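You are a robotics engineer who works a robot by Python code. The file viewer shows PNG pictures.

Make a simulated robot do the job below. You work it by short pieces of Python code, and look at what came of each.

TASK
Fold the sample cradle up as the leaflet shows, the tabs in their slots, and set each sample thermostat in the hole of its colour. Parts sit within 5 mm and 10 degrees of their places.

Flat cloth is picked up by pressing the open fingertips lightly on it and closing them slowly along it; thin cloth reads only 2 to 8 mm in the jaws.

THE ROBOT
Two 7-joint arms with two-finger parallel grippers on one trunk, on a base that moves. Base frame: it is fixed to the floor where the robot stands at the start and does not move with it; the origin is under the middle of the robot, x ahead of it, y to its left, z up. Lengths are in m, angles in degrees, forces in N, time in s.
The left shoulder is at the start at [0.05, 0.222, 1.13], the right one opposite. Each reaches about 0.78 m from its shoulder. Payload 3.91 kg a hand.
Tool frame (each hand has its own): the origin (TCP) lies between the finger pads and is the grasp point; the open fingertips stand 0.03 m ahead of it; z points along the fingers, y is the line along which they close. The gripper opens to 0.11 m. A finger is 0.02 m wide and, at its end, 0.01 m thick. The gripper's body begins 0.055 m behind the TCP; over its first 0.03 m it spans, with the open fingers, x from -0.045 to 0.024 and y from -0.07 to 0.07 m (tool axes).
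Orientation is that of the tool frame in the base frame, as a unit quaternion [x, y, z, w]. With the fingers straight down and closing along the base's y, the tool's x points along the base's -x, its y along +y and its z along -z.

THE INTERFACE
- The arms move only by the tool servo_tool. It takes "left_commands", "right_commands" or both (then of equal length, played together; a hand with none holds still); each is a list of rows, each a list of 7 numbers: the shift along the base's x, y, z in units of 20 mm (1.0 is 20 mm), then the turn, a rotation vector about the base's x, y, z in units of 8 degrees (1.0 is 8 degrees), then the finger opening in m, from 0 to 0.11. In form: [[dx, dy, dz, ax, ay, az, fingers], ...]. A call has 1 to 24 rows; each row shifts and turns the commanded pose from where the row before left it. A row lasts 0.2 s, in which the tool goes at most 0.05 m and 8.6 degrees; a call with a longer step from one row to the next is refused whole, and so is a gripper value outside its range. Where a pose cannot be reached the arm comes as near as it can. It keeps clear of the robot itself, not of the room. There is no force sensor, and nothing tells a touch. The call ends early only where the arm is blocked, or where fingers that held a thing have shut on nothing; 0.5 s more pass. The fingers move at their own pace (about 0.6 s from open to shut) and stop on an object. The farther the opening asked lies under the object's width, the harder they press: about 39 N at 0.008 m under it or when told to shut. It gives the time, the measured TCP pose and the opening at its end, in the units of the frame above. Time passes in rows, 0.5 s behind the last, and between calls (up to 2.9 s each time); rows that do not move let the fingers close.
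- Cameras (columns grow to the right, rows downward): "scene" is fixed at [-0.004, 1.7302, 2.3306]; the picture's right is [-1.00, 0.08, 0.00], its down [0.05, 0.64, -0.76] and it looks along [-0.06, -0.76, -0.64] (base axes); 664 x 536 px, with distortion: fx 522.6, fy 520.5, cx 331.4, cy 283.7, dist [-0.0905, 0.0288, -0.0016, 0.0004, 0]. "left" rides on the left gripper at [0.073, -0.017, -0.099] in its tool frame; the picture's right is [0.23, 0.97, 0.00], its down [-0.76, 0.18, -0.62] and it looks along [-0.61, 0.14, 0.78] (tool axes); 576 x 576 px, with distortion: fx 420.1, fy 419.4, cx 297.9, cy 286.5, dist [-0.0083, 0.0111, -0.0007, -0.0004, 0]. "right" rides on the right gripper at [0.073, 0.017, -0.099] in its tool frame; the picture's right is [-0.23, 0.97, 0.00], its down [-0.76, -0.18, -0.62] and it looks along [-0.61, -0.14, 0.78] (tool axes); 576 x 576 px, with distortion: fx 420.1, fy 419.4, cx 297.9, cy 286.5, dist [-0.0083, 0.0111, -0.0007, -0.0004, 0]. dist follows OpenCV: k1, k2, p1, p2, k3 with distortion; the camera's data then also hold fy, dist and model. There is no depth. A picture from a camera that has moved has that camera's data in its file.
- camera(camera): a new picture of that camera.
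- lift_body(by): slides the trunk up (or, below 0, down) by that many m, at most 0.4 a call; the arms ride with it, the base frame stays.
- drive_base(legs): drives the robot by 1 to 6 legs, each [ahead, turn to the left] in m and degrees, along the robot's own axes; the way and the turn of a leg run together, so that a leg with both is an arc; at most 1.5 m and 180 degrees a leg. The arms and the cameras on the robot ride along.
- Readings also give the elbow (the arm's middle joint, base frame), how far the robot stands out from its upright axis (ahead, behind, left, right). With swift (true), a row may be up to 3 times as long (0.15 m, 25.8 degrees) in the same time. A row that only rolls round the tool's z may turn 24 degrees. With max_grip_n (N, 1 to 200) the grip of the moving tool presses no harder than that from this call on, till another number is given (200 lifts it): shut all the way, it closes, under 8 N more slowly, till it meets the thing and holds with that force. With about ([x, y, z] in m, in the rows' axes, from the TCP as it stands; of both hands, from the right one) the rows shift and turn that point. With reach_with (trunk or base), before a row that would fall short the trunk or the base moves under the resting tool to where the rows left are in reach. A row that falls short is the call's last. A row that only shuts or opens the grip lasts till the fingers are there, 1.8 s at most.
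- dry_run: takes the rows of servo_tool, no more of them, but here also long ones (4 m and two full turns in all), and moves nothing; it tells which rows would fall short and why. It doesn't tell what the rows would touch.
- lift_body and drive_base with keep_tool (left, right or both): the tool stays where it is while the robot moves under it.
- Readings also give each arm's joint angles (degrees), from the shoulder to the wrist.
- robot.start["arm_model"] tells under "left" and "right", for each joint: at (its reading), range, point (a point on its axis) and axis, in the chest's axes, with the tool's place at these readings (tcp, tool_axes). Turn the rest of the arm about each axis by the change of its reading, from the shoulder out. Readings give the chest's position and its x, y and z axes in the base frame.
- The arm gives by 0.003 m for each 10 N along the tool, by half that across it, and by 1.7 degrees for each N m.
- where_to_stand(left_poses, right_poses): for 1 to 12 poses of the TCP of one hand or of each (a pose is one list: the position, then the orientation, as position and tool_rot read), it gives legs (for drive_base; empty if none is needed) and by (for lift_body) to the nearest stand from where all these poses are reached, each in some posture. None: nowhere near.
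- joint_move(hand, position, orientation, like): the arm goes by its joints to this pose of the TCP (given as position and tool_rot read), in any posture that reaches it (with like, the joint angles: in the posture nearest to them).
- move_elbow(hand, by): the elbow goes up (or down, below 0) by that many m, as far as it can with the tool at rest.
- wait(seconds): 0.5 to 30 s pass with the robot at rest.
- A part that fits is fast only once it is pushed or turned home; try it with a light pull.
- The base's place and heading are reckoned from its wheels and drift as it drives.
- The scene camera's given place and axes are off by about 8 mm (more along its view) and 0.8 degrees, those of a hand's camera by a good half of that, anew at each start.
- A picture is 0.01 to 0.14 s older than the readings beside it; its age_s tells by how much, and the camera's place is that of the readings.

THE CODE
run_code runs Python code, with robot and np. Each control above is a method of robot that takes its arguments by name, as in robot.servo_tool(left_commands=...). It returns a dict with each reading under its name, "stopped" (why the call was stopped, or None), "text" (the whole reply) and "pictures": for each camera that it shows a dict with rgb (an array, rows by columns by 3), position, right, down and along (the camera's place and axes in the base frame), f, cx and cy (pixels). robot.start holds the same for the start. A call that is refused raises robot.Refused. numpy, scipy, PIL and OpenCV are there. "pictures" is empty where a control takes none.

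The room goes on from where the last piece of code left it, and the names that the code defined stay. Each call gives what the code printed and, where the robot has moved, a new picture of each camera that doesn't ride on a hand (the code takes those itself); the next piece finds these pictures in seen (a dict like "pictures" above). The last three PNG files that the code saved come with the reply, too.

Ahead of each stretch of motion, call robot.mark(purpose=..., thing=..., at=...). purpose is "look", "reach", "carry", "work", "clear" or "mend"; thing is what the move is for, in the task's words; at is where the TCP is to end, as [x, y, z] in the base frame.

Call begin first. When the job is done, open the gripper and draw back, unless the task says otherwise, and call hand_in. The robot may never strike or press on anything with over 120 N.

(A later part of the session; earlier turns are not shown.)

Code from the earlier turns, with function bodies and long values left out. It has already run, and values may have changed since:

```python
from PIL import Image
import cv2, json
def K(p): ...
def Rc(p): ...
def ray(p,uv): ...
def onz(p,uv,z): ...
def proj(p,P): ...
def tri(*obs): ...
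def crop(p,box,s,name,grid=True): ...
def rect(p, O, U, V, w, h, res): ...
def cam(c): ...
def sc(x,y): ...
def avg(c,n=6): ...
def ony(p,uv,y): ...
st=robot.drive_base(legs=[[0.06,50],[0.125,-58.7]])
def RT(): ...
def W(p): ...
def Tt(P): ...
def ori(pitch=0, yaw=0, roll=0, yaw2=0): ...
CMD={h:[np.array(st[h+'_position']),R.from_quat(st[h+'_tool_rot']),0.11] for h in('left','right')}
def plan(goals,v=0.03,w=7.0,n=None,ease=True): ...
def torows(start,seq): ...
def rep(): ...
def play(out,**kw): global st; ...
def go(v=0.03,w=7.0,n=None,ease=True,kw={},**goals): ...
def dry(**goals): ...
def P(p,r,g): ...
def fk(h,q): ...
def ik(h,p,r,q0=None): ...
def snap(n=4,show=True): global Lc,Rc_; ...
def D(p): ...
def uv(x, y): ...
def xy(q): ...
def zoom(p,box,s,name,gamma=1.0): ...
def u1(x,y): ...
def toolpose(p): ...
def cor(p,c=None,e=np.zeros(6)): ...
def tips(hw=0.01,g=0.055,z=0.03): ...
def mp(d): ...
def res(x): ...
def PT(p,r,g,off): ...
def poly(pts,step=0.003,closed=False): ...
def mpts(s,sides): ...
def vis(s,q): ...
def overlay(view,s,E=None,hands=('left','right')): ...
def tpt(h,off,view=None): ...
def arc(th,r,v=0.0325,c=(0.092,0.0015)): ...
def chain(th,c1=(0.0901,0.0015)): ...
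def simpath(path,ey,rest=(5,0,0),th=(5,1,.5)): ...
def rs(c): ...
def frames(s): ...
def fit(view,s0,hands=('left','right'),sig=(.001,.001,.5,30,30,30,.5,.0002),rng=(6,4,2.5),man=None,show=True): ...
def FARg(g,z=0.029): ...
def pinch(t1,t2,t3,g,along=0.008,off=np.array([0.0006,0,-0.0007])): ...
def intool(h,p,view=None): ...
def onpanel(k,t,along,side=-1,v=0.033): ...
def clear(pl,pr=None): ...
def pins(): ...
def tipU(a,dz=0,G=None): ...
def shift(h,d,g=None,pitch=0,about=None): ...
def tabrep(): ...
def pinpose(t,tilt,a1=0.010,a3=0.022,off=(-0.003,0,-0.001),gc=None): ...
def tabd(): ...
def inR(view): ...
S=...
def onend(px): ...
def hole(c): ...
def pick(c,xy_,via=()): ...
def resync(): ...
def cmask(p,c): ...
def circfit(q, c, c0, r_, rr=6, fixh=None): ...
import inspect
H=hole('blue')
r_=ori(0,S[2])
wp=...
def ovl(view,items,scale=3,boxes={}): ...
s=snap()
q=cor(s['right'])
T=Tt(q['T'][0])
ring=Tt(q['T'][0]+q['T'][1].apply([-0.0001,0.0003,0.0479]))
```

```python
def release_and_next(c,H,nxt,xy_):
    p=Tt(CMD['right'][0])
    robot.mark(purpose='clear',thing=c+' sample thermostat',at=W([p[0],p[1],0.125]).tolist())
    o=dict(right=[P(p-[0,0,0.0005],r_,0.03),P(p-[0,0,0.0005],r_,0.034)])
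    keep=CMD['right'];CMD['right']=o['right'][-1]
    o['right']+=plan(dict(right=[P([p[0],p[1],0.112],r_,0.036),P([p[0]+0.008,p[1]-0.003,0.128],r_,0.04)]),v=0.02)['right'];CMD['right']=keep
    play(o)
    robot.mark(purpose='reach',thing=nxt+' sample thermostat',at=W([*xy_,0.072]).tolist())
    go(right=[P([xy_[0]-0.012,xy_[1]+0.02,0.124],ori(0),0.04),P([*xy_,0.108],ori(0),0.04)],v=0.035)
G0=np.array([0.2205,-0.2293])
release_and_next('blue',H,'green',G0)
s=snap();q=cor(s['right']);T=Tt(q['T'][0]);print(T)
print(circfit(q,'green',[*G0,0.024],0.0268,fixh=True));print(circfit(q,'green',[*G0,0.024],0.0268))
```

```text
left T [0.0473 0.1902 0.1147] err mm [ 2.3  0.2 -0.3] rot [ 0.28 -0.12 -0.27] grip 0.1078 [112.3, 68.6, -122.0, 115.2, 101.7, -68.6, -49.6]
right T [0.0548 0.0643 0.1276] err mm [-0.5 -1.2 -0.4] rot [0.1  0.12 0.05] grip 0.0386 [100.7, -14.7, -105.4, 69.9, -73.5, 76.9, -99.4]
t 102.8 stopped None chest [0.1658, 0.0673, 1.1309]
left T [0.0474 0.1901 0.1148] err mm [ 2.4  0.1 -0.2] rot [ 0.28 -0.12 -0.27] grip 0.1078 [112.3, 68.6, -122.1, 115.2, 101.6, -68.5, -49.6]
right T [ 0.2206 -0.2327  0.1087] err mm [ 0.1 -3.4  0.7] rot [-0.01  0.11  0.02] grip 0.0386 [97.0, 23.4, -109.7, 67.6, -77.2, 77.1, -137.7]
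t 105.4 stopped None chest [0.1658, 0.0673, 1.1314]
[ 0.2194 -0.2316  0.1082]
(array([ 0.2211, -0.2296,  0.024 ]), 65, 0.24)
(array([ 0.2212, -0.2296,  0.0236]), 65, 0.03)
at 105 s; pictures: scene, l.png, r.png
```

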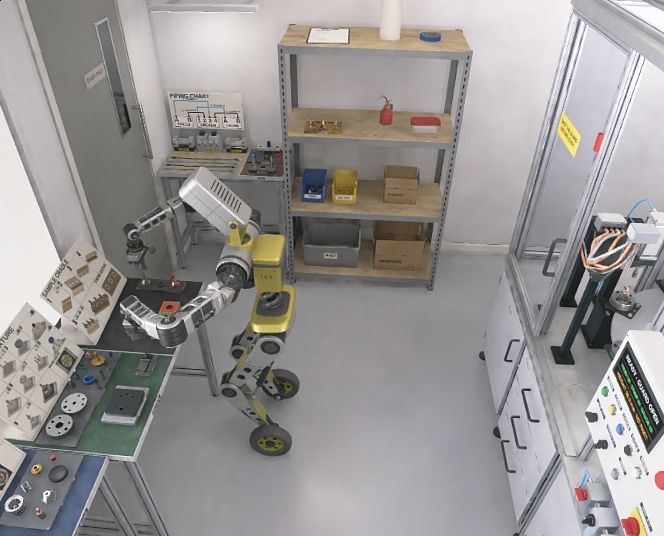

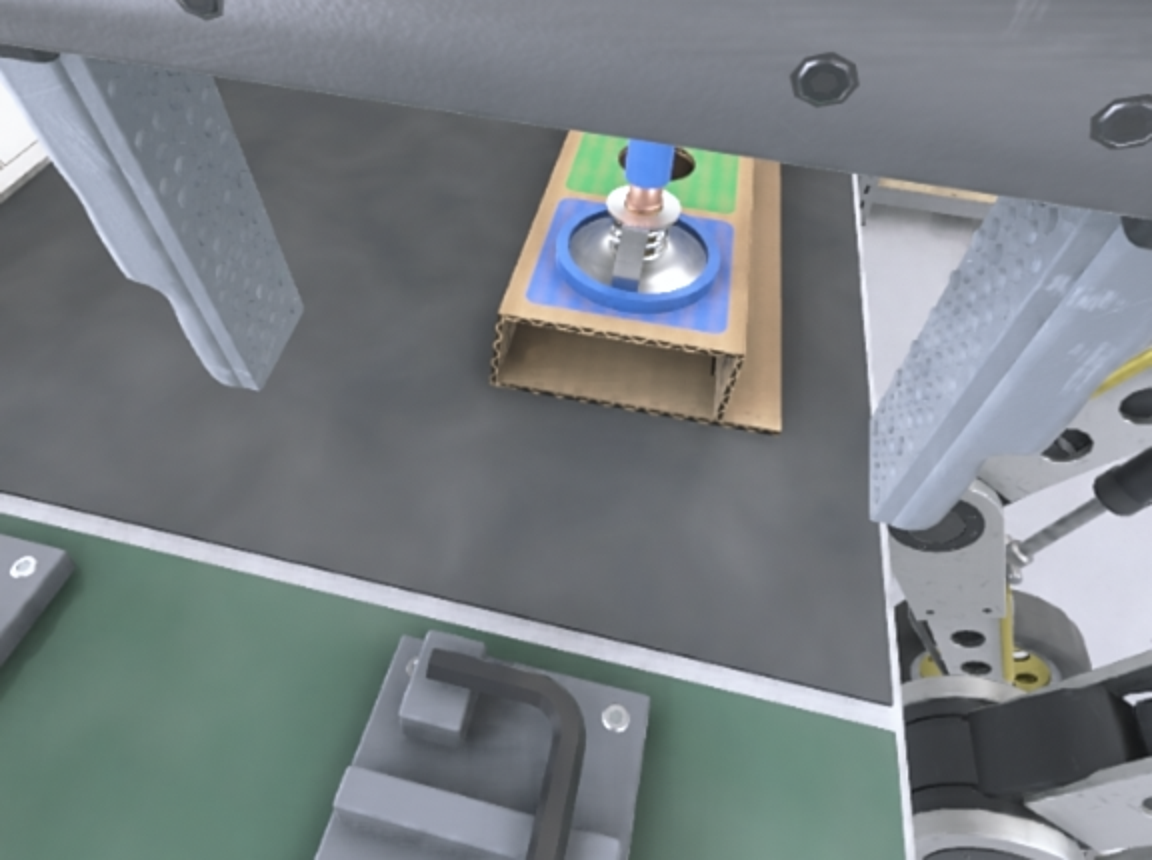

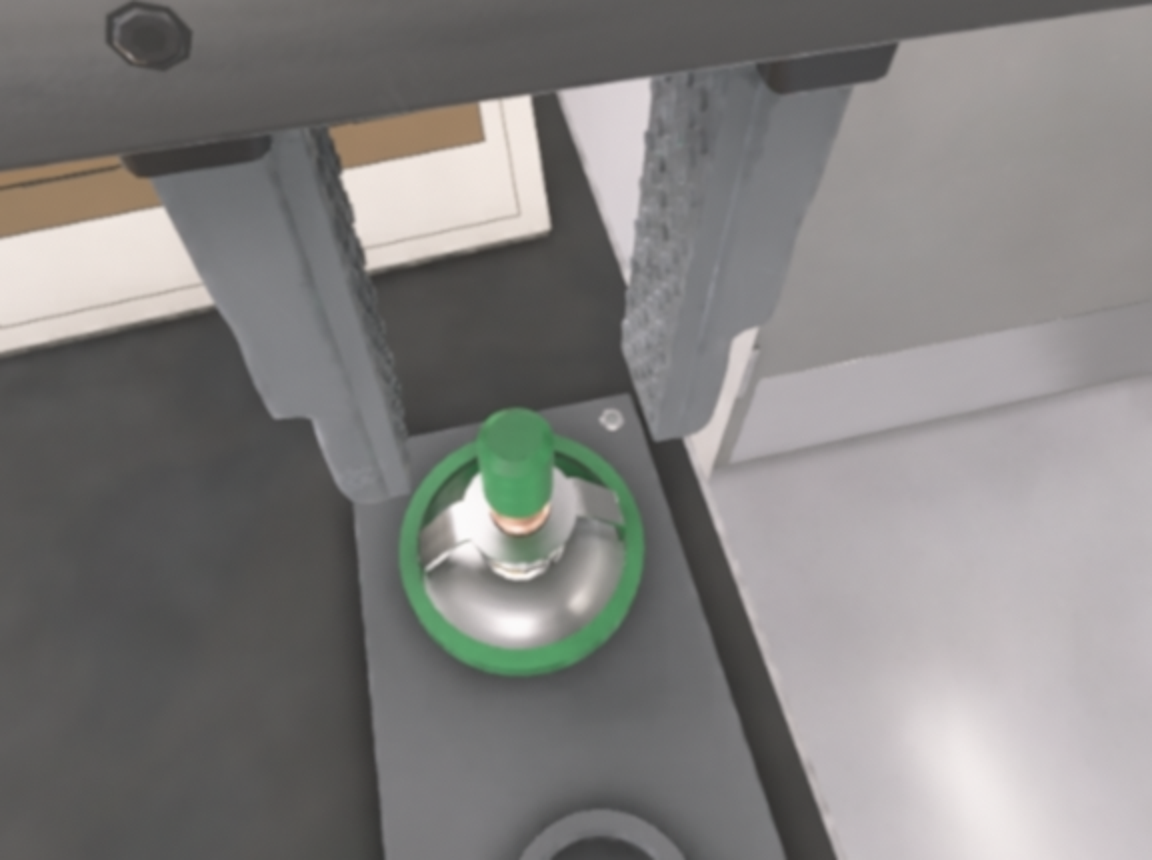

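```python
def grab(c,xy_):
    o=plan(dict(right=[P([*xy_,0.0722],ori(0),0.032)]),v=0.014);o['right']+=[P([*xy_,0.0722],ori(0),0.0)]
    play(o)
    s_=snap();q=cor(s_['right']);T=Tt(q['T'][0]);c_=circfit(q,c,T-[0,0,0.047],0.0268);off=q['T'][1].inv().apply(W(c_[0])-q['T'][0]);print(T,c_,off)
    return off,0.008<st['right_grip_width']<0.018 and abs(off[0])<0.003
G0=np.array([0.2216,-0.2288])
offG,ok=grab('green',G0)
if ok:
    H=hole('green')
    robot.mark(purpose='carry',thing='green sample thermostat',at=W([H[0],H[1],0.085]).tolist())
    wp=[P([*G0,0.096],ori(0),0),P([G0[0]-0.012,G0[1]+0.016,0.112],ori(0),0),P([H[0]+0.012,H[1]-0.015,0.114],r_,0),P([H[0]+0.0015,H[1],0.106],r_,0)]
    go(right=wp,v=0.02)
    s=snap();q=cor(s['right']);T=Tt(q['T'][0]);ring=Tt(q['T'][0]+q['T'][1].apply(offG));print(H,T,ring)
    ovl(s,[(hole(c),0.0145,(255,255,0)) for c in('blue','green','red')]+[(ring,0.0268,(255,0,255))],scale=4,boxes=dict(left=(450,100,830,450),right=(20,230,950,830)))
```

```text
left T [0.0473 0.1902 0.1147] err mm [ 2.3  0.2 -0.3] rot [ 0.28 -0.12 -0.27] grip 0.1078 [112.2, 68.6, -122.1, 115.1, 101.6, -68.4, -49.6]
right T [ 0.2223 -0.2297  0.0713] err mm [ 0.7 -0.9 -0.9] rot [-0.13  0.22 -0.09] grip 0.0124 [93.8, 21.8, -112.2, 65.4, -77.7, 73.0, -138.1]
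t 107.0 stopped None chest [0.1652, 0.0676, 1.1308]
[ 0.221  -0.2288  0.0711] (array([ 0.2213, -0.229 ,  0.0225]), 47, 0.06) [-0.0004 -0.0003  0.0486]
left T [0.0474 0.19   0.1148] err mm [ 2.4 -0.  -0.2] rot [ 0.28 -0.12 -0.27] grip 0.1078 [112.4, 68.6, -122.0, 115.2, 101.7, -68.7, -49.6]
right T [0.0483 0.003  0.105 ] err mm [-0.4 -1.3 -1. ] rot [ 0.    0.   -0.07] grip 0.0124 [101.1, -3.3, -108.6, 85.9, -76.9, 72.0, -95.3]
t 111.1 stopped None chest [0.1655, 0.0679, 1.1296]
[0.0472 0.0043 0.033 ] [0.0463 0.0042 0.1052] [0.0466 0.004  0.0566]
at 111 s; pictures: scene, r.png, ol.png, or.png
```

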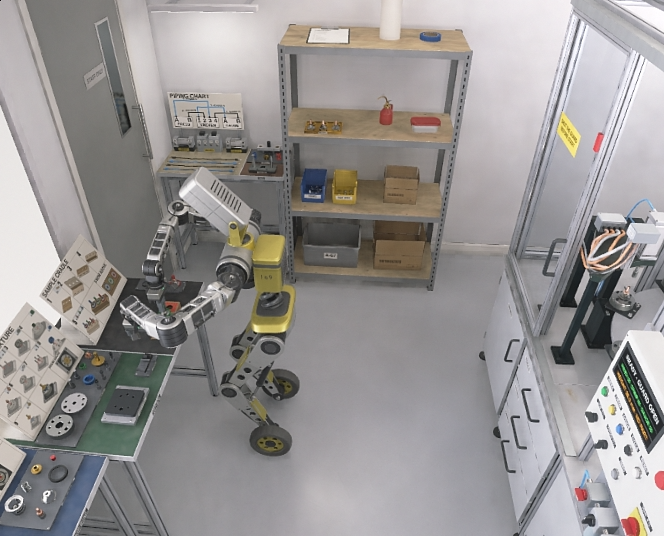

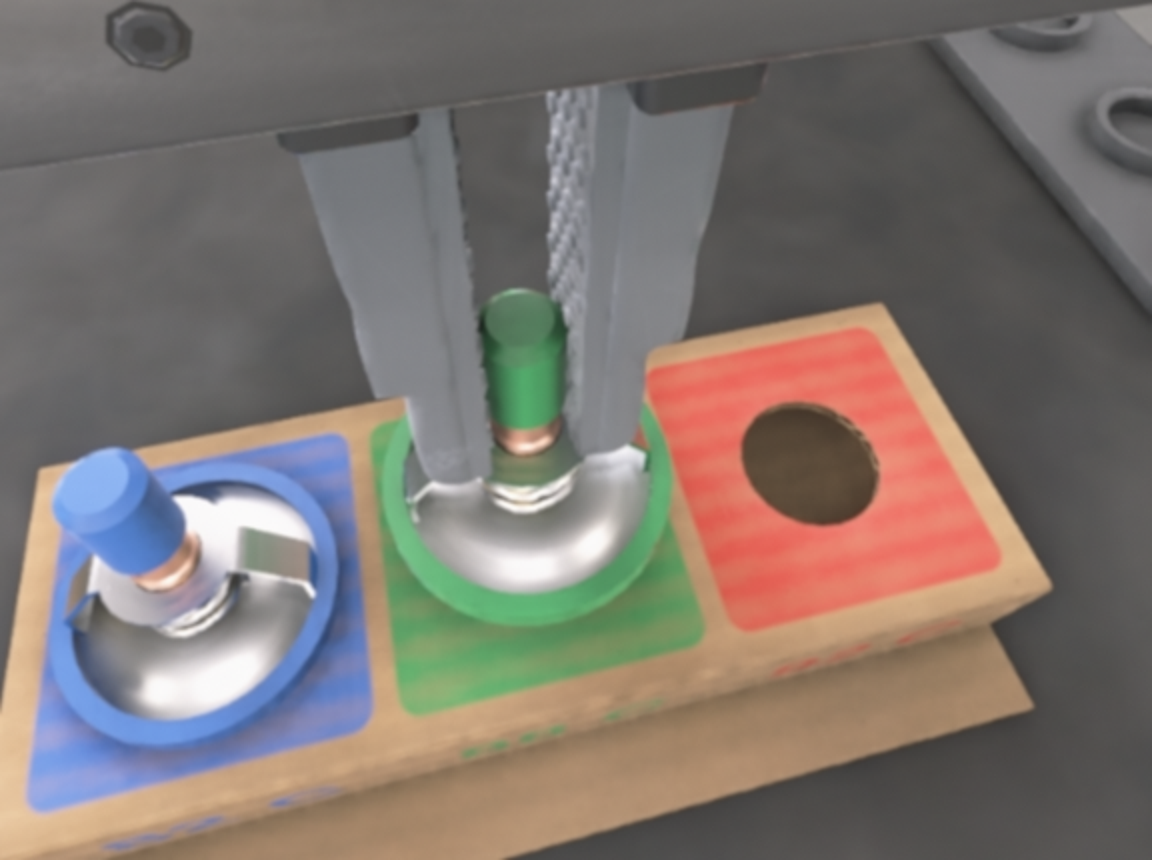

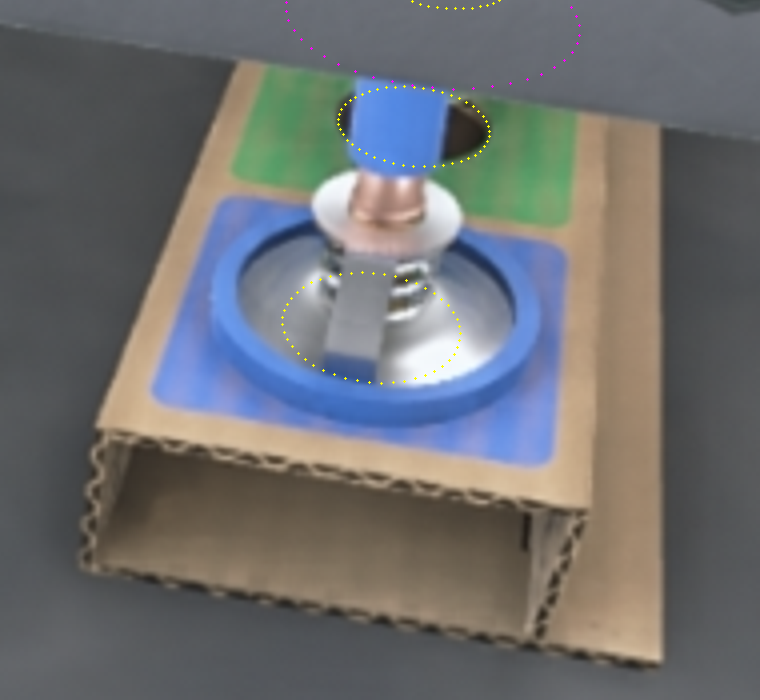

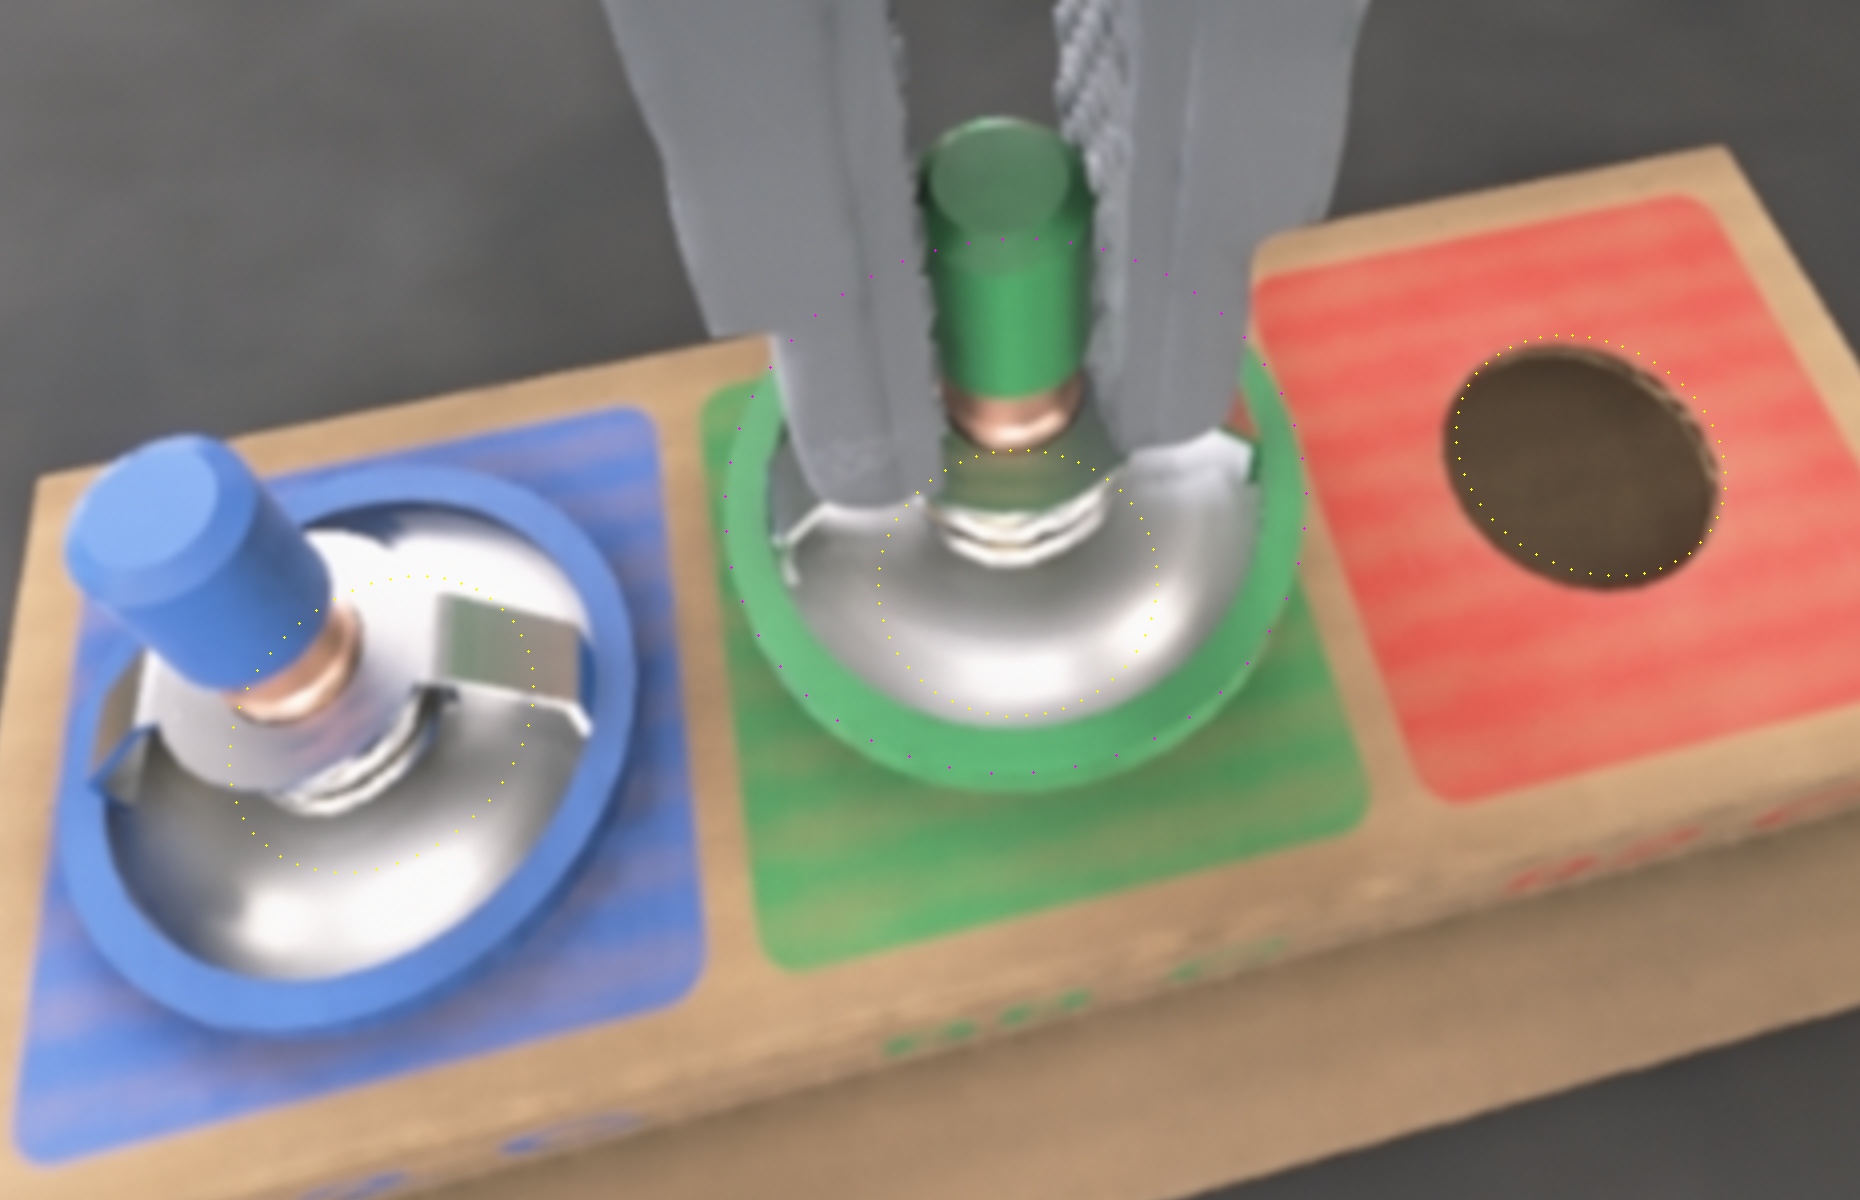

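```python
go(right=[P([H[0]+0.0016,H[1]+0.001,0.100],r_,0),P([H[0]+0.0016,H[1]+0.001,0.0865],r_,0)],v=0.007)
s=snap();q=cor(s['right']);T=Tt(q['T'][0]);ring=Tt(q['T'][0]+q['T'][1].apply(offG));print(H,T,ring)
```

```text
left T [0.0473 0.1902 0.1147] err mm [ 2.3  0.2 -0.3] rot [ 0.21 -0.19 -0.1 ] grip 0.1078 [112.4, 68.7, -122.0, 115.2, 101.7, -68.6, -49.6]
right T [0.048  0.0031 0.0856] err mm [-0.7 -2.2 -0.9] rot [ 0.    0.   -0.07] grip 0.0124 [99.1, -4.0, -110.2, 85.1, -78.6, 70.4, -95.0]
t 112.1 stopped None chest [0.1655, 0.068, 1.1297]
[0.0472 0.0043 0.033 ] [0.0469 0.0045 0.0852] [0.0473 0.0042 0.0366]
at 112 s; pictures: scene, l.png, r.png
```

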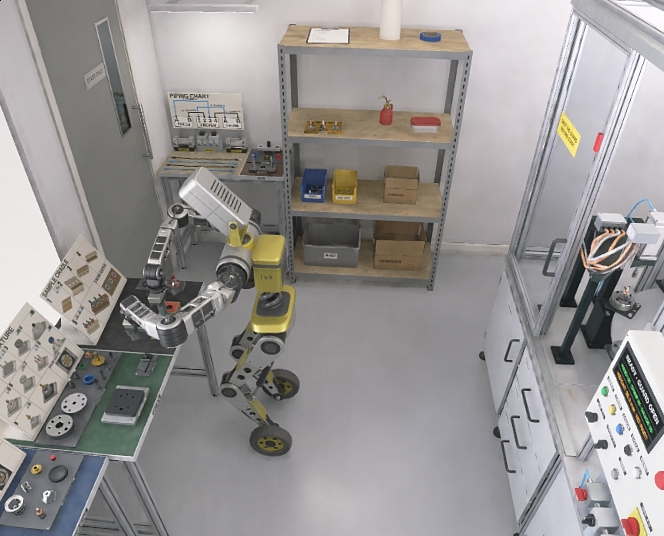

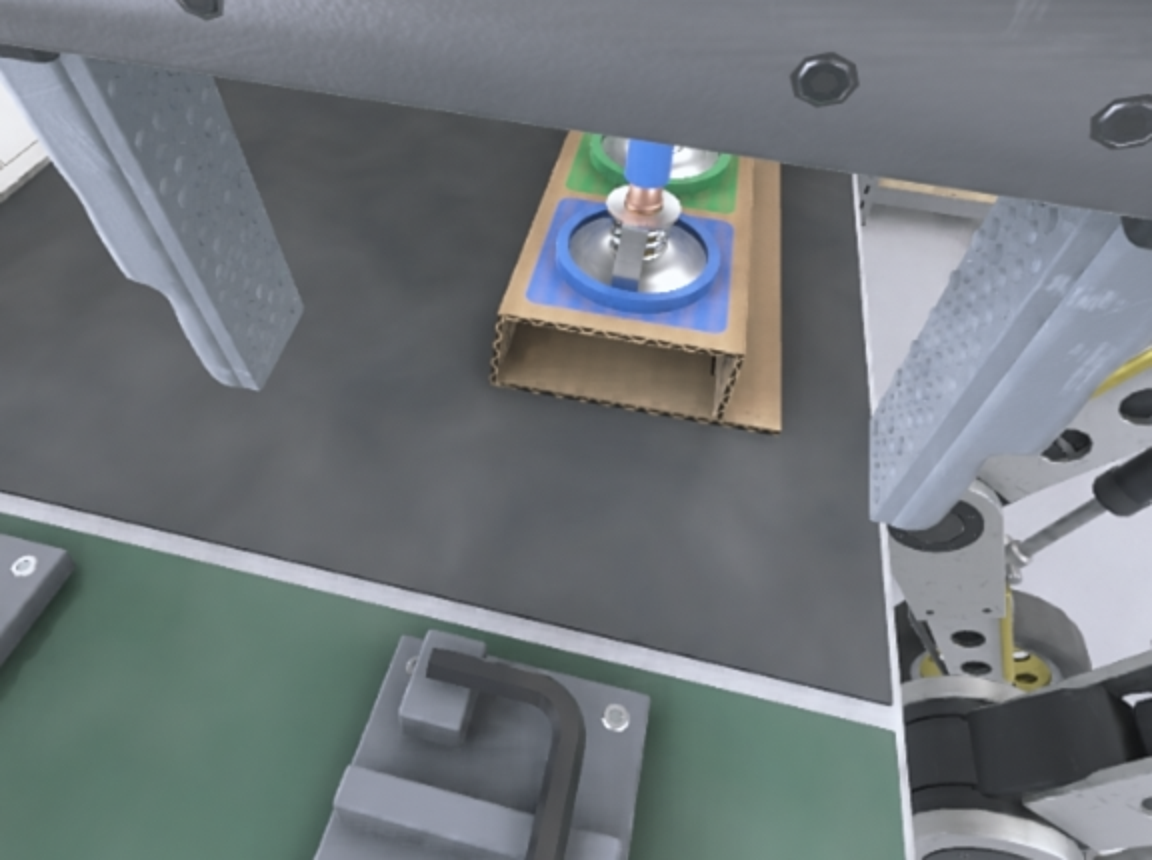

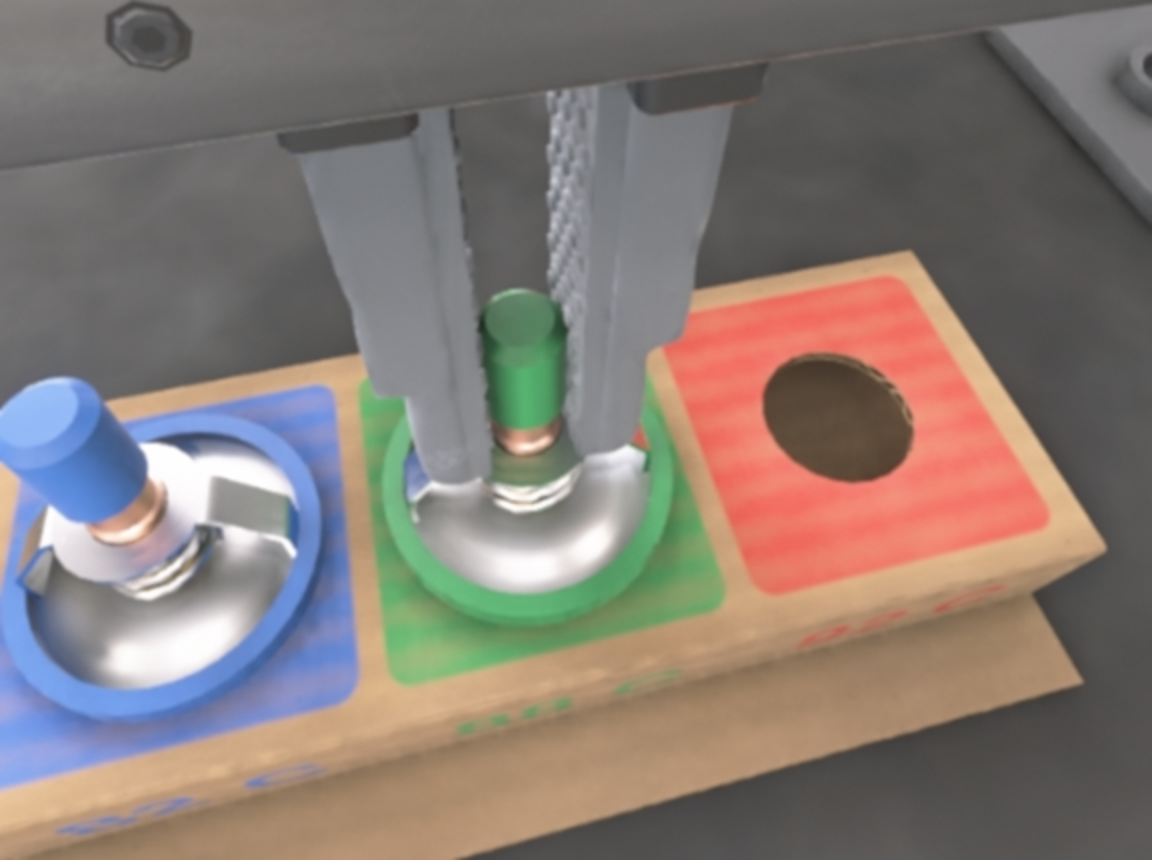

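```python
R0=np.array([0.0812,-0.2288])
p=Tt(CMD['right'][0])
robot.mark(purpose='clear',thing='green sample thermostat',at=W([p[0],p[1]-0.008,0.128]).tolist())
o=dict(right=[P(p-[0,0,0.0005],r_,0.03),P(p-[0,0,0.0005],r_,0.034)])
keep=CMD['right'];CMD['right']=o['right'][-1]
o['right']+=plan(dict(right=[P([p[0],p[1],0.117],r_,0.036),P([p[0]+0.001,p[1]-0.006,0.128],r_,0.04)]),v=0.02)['right'];CMD['right']=keep
play(o)
robot.mark(purpose='reach',thing='red sample thermostat',at=W([*R0,0.072]).tolist())
go(right=[P([R0[0]-0.003,R0[1]+0.025,0.124],ori(0),0.04),P([R0[0],R0[1]+0.001,0.108],ori(0),0.04)],v=0.035)
s=snap();q=cor(s['right']);T=Tt(q['T'][0]);print(T)
print(circfit(q,'red',[*R0,0.024],0.0268,fixh=True));print(circfit(q,'red',[*R0,0.024],0.0268))
```

```text
left T [0.0474 0.1901 0.1147] err mm [ 2.4  0.1 -0.3] rot [ 0.28 -0.12 -0.27] grip 0.1078 [112.4, 68.6, -122.0, 115.2, 101.7, -68.6, -49.6]
right T [ 0.0494 -0.002   0.1267] err mm [-0.3 -1.3 -1.3] rot [ 0.01 -0.11 -0.07] grip 0.0405 [103.1, -1.8, -106.5, 87.0, -75.6, 74.2, -95.7]
t 114.2 stopped None chest [0.1654, 0.068, 1.1297]
left T [0.0473 0.1903 0.1146] err mm [ 2.3  0.3 -0.4] rot [ 0.21 -0.19 -0.1 ] grip 0.1078 [112.2, 68.6, -122.1, 115.1, 101.6, -68.4, -49.6]
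right T [ 0.0812 -0.2299  0.1094] err mm [ 0.  -2.1  1.4] rot [0.11 0.12 0.02] grip 0.0405 [105.7, 38.0, -115.6, 109.1, -83.0, 71.2, -112.1]
t 116.3 stopped None chest [0.1639, 0.0678, 1.1308]
[ 0.0794 -0.2299  0.1085]
(array([ 0.0796, -0.2304,  0.024 ]), 67, 0.5)
(array([ 0.08  , -0.2305,  0.0226]), 66, 0.03)
at 116 s; pictures: scene, l.png, r.png
```

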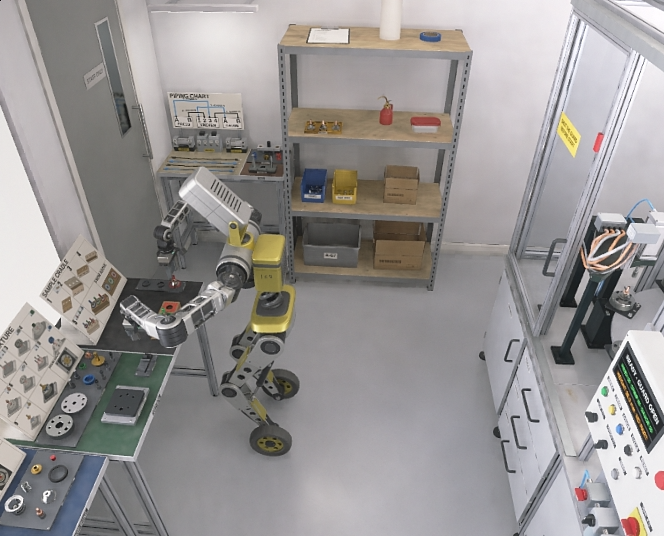

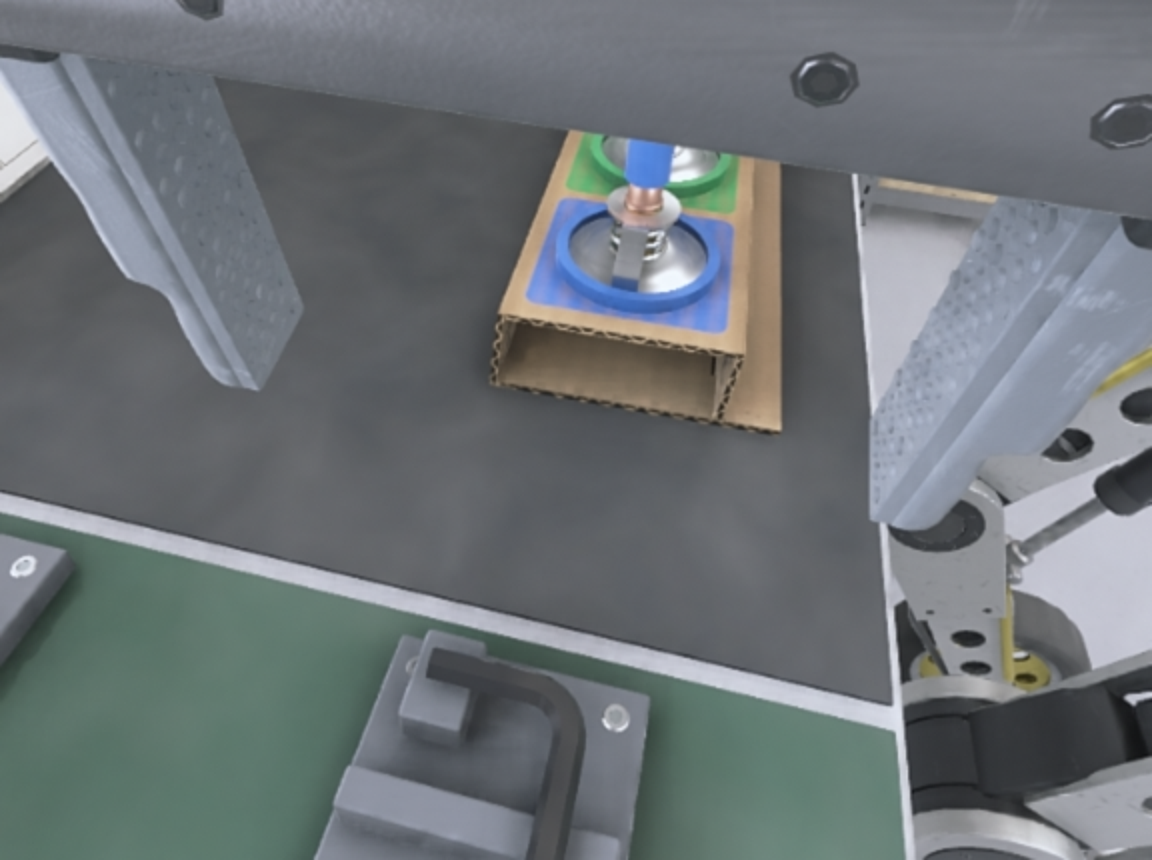

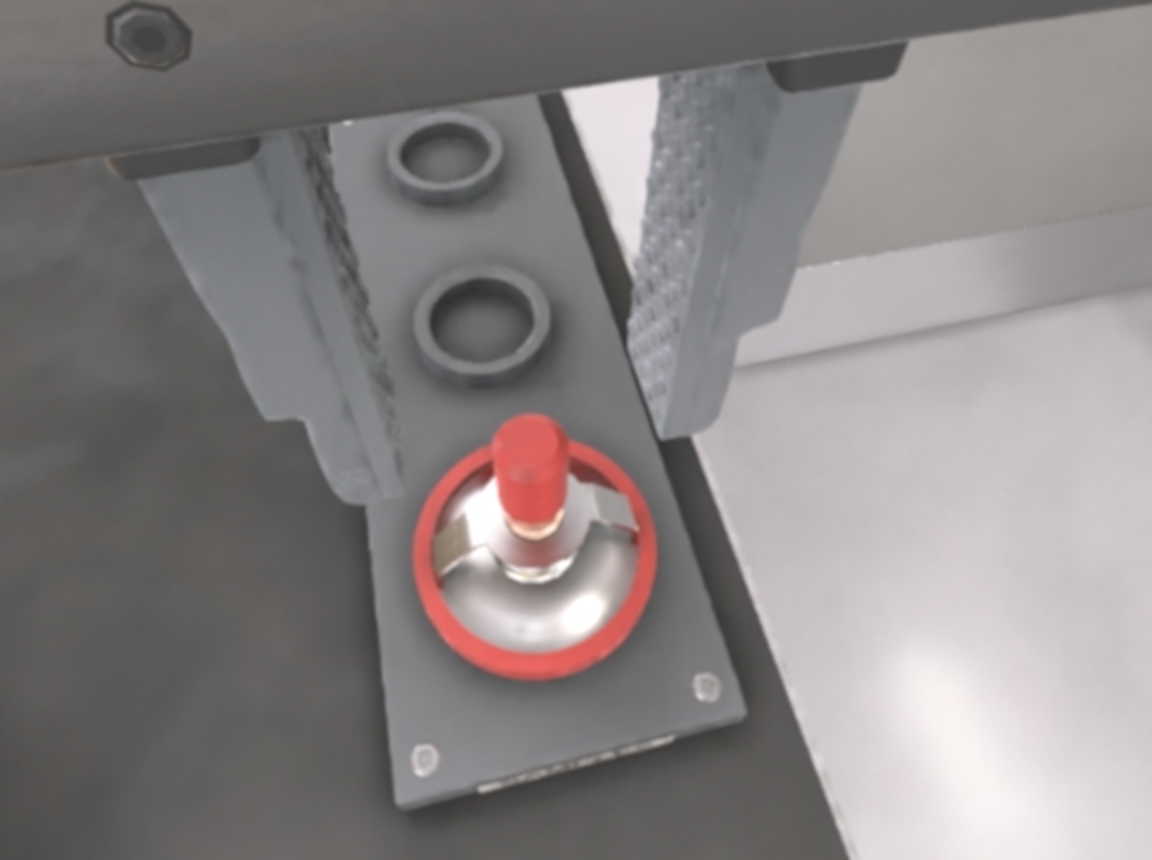

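```python
R0=np.array([0.0814,-0.2294])
offR,ok=grab('red',R0)
if ok:
    H=hole('red')
    robot.mark(purpose='carry',thing='red sample thermostat',at=W([H[0],H[1],0.085]).tolist())
    wp=[P([*R0,0.096],ori(0),0),P([R0[0]-0.004,R0[1]+0.02,0.112],ori(0),0),P([H[0]+0.005,H[1]-0.018,0.114],r_,0),P([H[0]+0.0016,H[1]+0.0005,0.106],r_,0)]
    go(right=wp,v=0.02)
    s=snap();q=cor(s['right']);T=Tt(q['T'][0]);ring=Tt(q['T'][0]+q['T'][1].apply(offR));print(H,T,ring)
```

```text
left T [0.0473 0.1902 0.1147] err mm [ 2.3  0.2 -0.3] rot [ 0.28 -0.12 -0.27] grip 0.1078 [112.2, 68.6, -122.1, 115.1, 101.6, -68.4, -49.6]
right T [ 0.0809 -0.2308  0.0729] err mm [-0.5 -1.4  0.7] rot [-0.01  0.11 -0.09] grip 0.0128 [101.3, 37.1, -117.4, 107.7, -87.2, 67.8, -111.3]
t 117.9 stopped None chest [0.1639, 0.0677, 1.1308]
[ 0.0793 -0.2292  0.0716] (array([ 0.0794, -0.2292,  0.0223]), 49, 0.01) [-0.0003 -0.0001  0.0494]
left T [0.0475 0.1901 0.1147] err mm [ 2.5  0.1 -0.3] rot [ 0.28 -0.12 -0.27] grip 0.1078 [112.4, 68.6, -122.0, 115.2, 101.7, -68.7, -49.6]
right T [ 0.0508 -0.0605  0.1057] err mm [ 0.4 -1.3 -0.3] rot [ 0.32  0.26 -0.07] grip 0.0128 [102.2, 8.7, -109.8, 97.4, -79.5, 70.7, -95.8]
t 120.7 stopped None chest [0.1647, 0.0678, 1.1285]
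[ 0.0488 -0.0597  0.033 ] [ 0.0494 -0.0597  0.1046] [ 0.0495 -0.0595  0.0552]
at 121 s; pictures: scene, l.png, r.png
```

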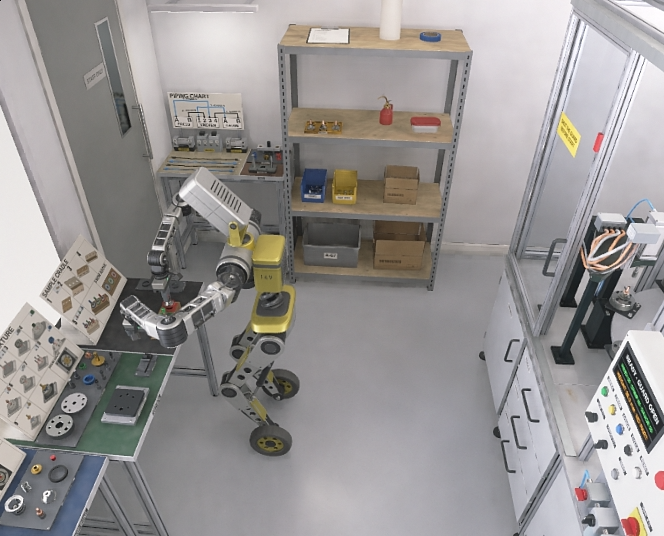

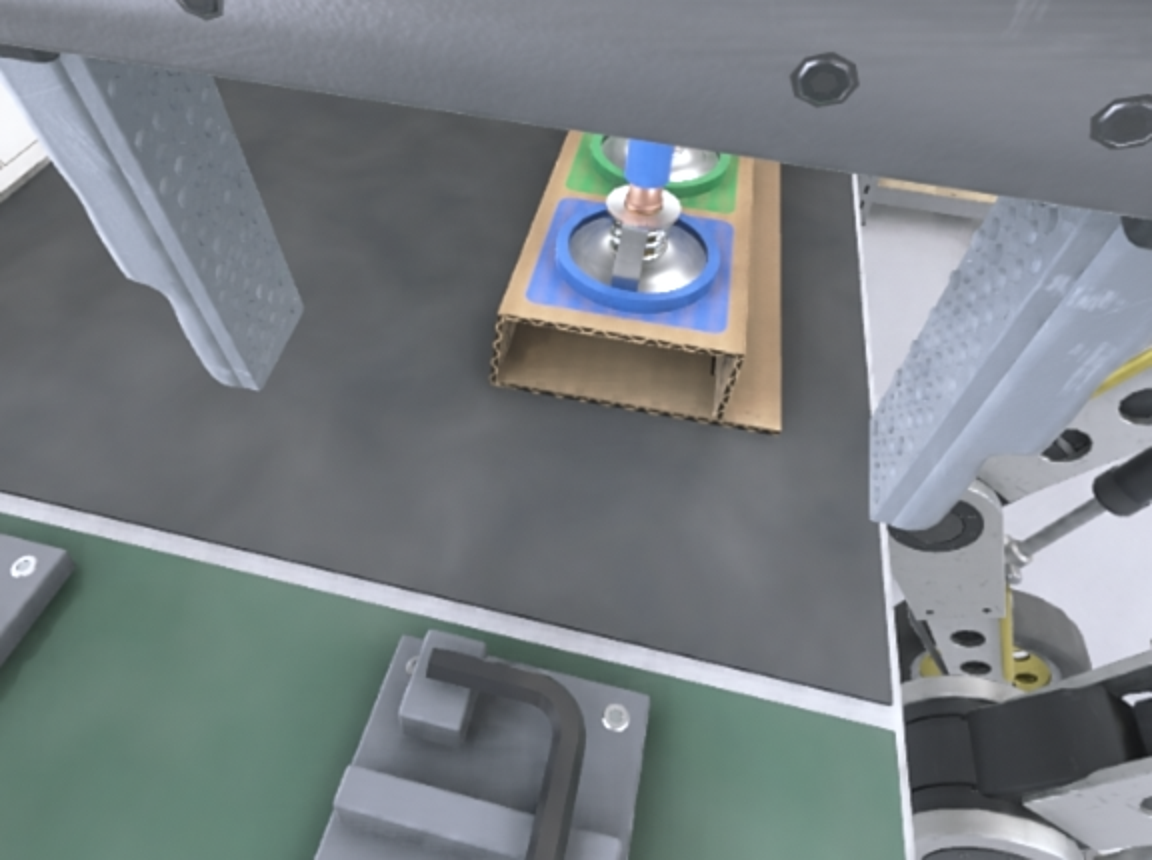

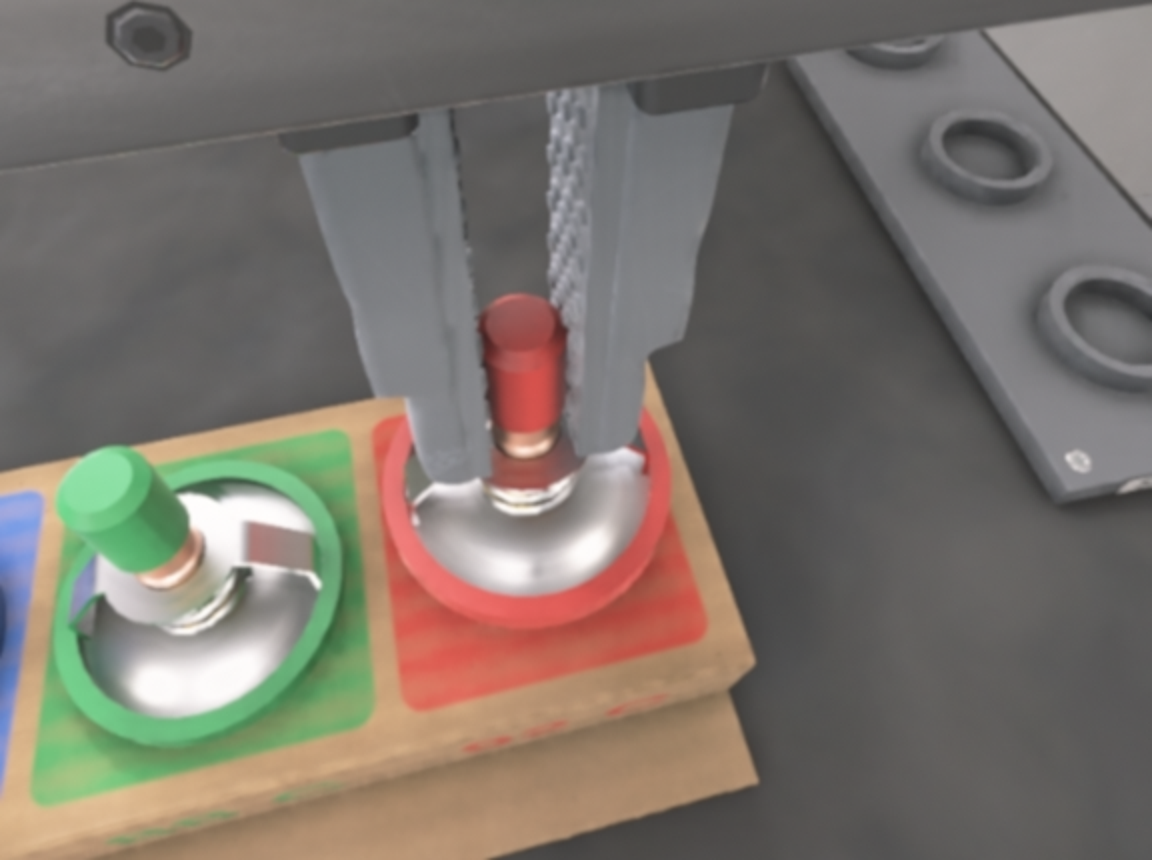

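```python
go(right=[P([H[0]+0.0019,H[1]+0.0008,0.100],r_,0),P([H[0]+0.0019,H[1]+0.0008,0.0865],r_,0)],v=0.007)
s=snap();q=cor(s['right']);T=Tt(q['T'][0]);ring=Tt(q['T'][0]+q['T'][1].apply(offR));print(H,T,ring)
```

```text
left T [0.0474 0.1902 0.1147] err mm [ 2.4  0.2 -0.3] rot [ 0.21 -0.19 -0.1 ] grip 0.1078 [112.4, 68.7, -122.0, 115.2, 101.7, -68.7, -49.6]
right T [ 0.0508 -0.0608  0.0861] err mm [ 0.1 -1.9 -0.4] rot [ 0.32  0.26 -0.07] grip 0.0128 [100.2, 8.1, -111.3, 96.8, -81.5, 69.1, -95.5]
t 121.9 stopped None chest [0.1647, 0.0678, 1.1285]
[ 0.0488 -0.0597  0.033 ] [ 0.0494 -0.0592  0.0854] [ 0.0495 -0.0589  0.0361]
at 122 s; pictures: scene, l.png, r.png
```

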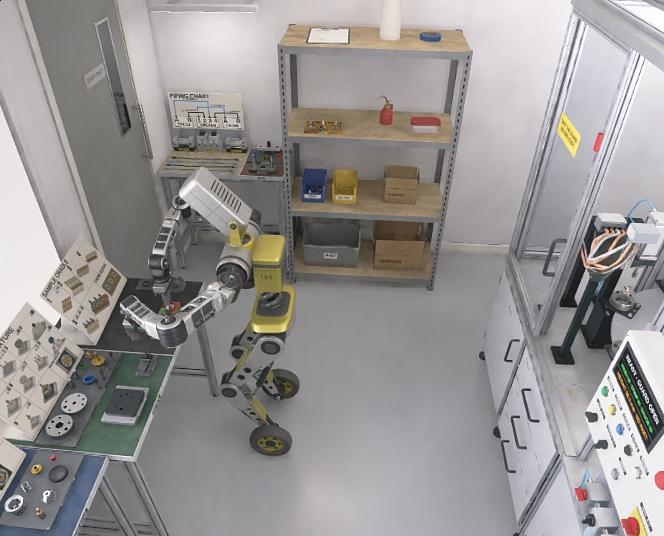

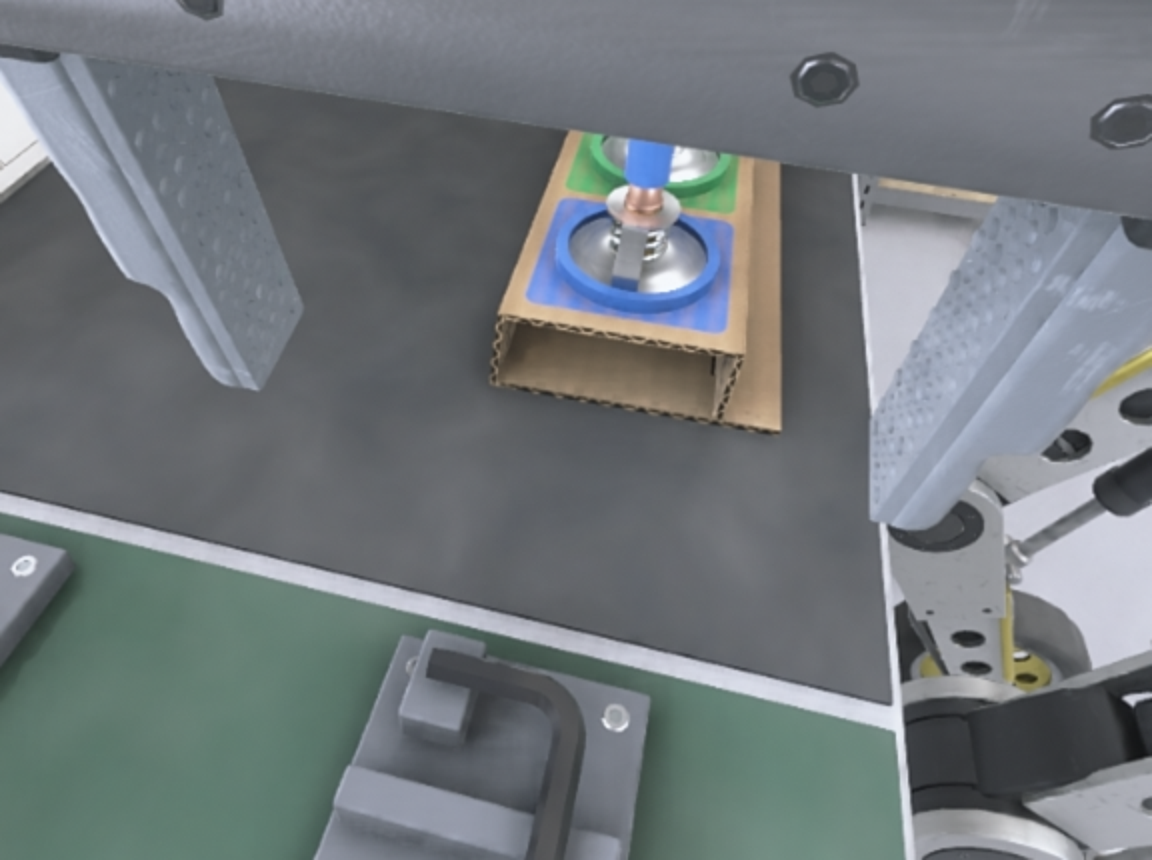

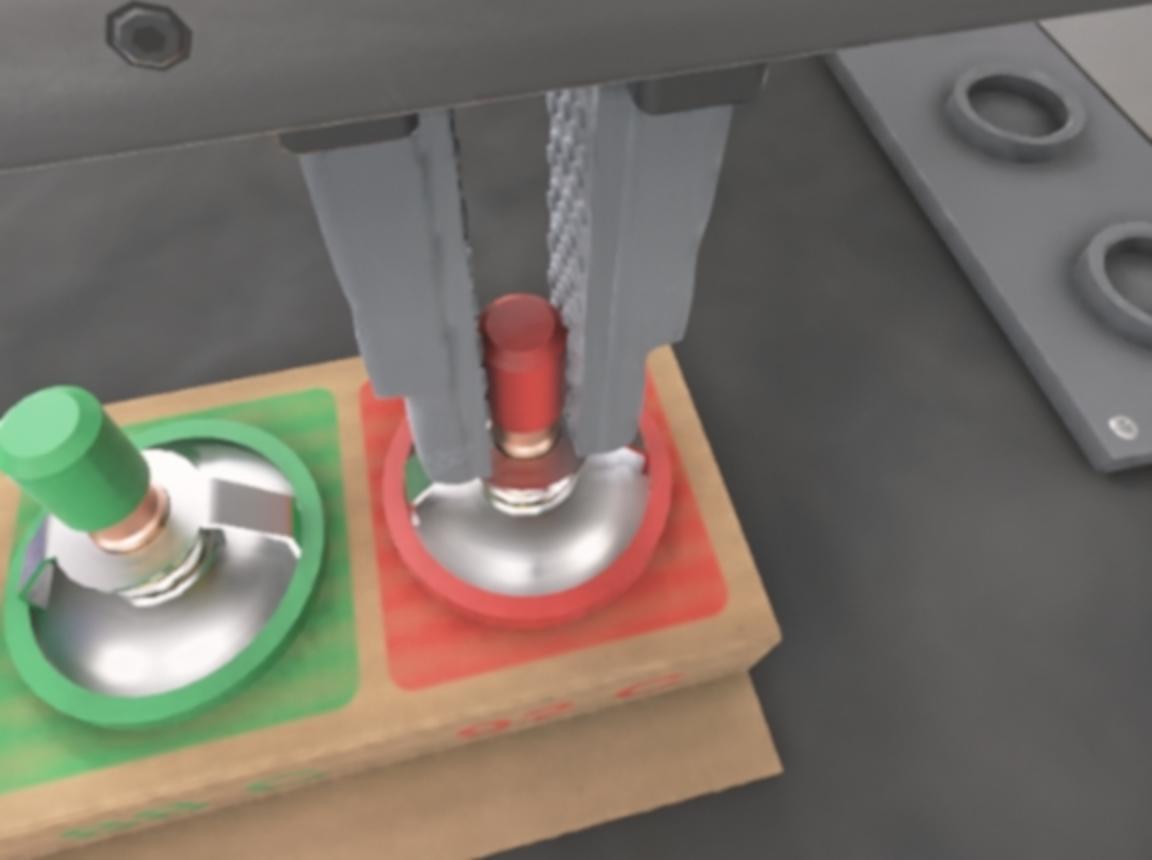

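```python
p=Tt(CMD['right'][0]);endR=[-0.015,-0.04,0.19];endL=[0.04,0.225,0.19]
o=dict(right=[P(p,r_,0.03),P(p,r_,0.034)],left=[CMD['left']]*2)
keep=CMD['right'];CMD['right']=o['right'][-1]
o2=plan(dict(right=[P([p[0],p[1],0.127],r_,0.04),P([p[0]-0.012,p[1]+0.003,0.15],r_,0.07),P(endR,r_,0.11)],left=[P(endL,CMD['left'][1],CMD['left'][2])]),v=0.02);CMD['right']=keep
for h in o:o[h]=o[h]+o2[h]
print('clear',min(clear(a,b) for a,b in zip(o['left'],o['right'])))
d=robot.dry_run(**{h+'_commands':torows(CMD[h],o[h]) for h in o});print(d['text'][:600])
```

```text
clear 0.145
every row is in reach
at 122 s; pictures: scene
```

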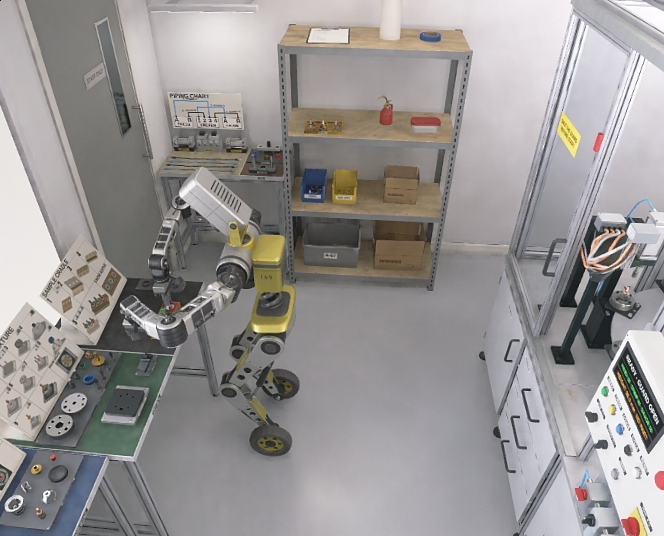

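```python
robot.mark(purpose='clear',thing='red sample thermostat',at=W(endR).tolist())
play(o)
s=snap()
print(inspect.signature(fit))
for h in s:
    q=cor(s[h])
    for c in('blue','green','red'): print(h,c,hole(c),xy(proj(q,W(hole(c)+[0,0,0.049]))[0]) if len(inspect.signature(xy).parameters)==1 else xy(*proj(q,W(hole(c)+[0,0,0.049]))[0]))
```

```text
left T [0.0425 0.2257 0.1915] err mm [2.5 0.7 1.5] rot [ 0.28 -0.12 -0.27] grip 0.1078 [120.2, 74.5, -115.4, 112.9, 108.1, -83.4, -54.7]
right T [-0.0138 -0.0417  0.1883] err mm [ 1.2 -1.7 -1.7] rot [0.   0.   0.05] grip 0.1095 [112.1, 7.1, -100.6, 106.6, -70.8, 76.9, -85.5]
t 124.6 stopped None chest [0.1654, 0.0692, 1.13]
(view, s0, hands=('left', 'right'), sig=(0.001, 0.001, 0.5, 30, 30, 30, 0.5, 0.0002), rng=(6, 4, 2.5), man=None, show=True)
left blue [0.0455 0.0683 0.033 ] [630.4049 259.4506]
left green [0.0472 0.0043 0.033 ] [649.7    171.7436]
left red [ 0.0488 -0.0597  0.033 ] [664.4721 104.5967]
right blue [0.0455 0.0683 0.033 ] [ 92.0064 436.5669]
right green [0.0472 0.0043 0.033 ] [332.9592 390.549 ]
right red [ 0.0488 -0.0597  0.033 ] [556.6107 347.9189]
at 125 s; pictures: scene, l.png, r.png
```

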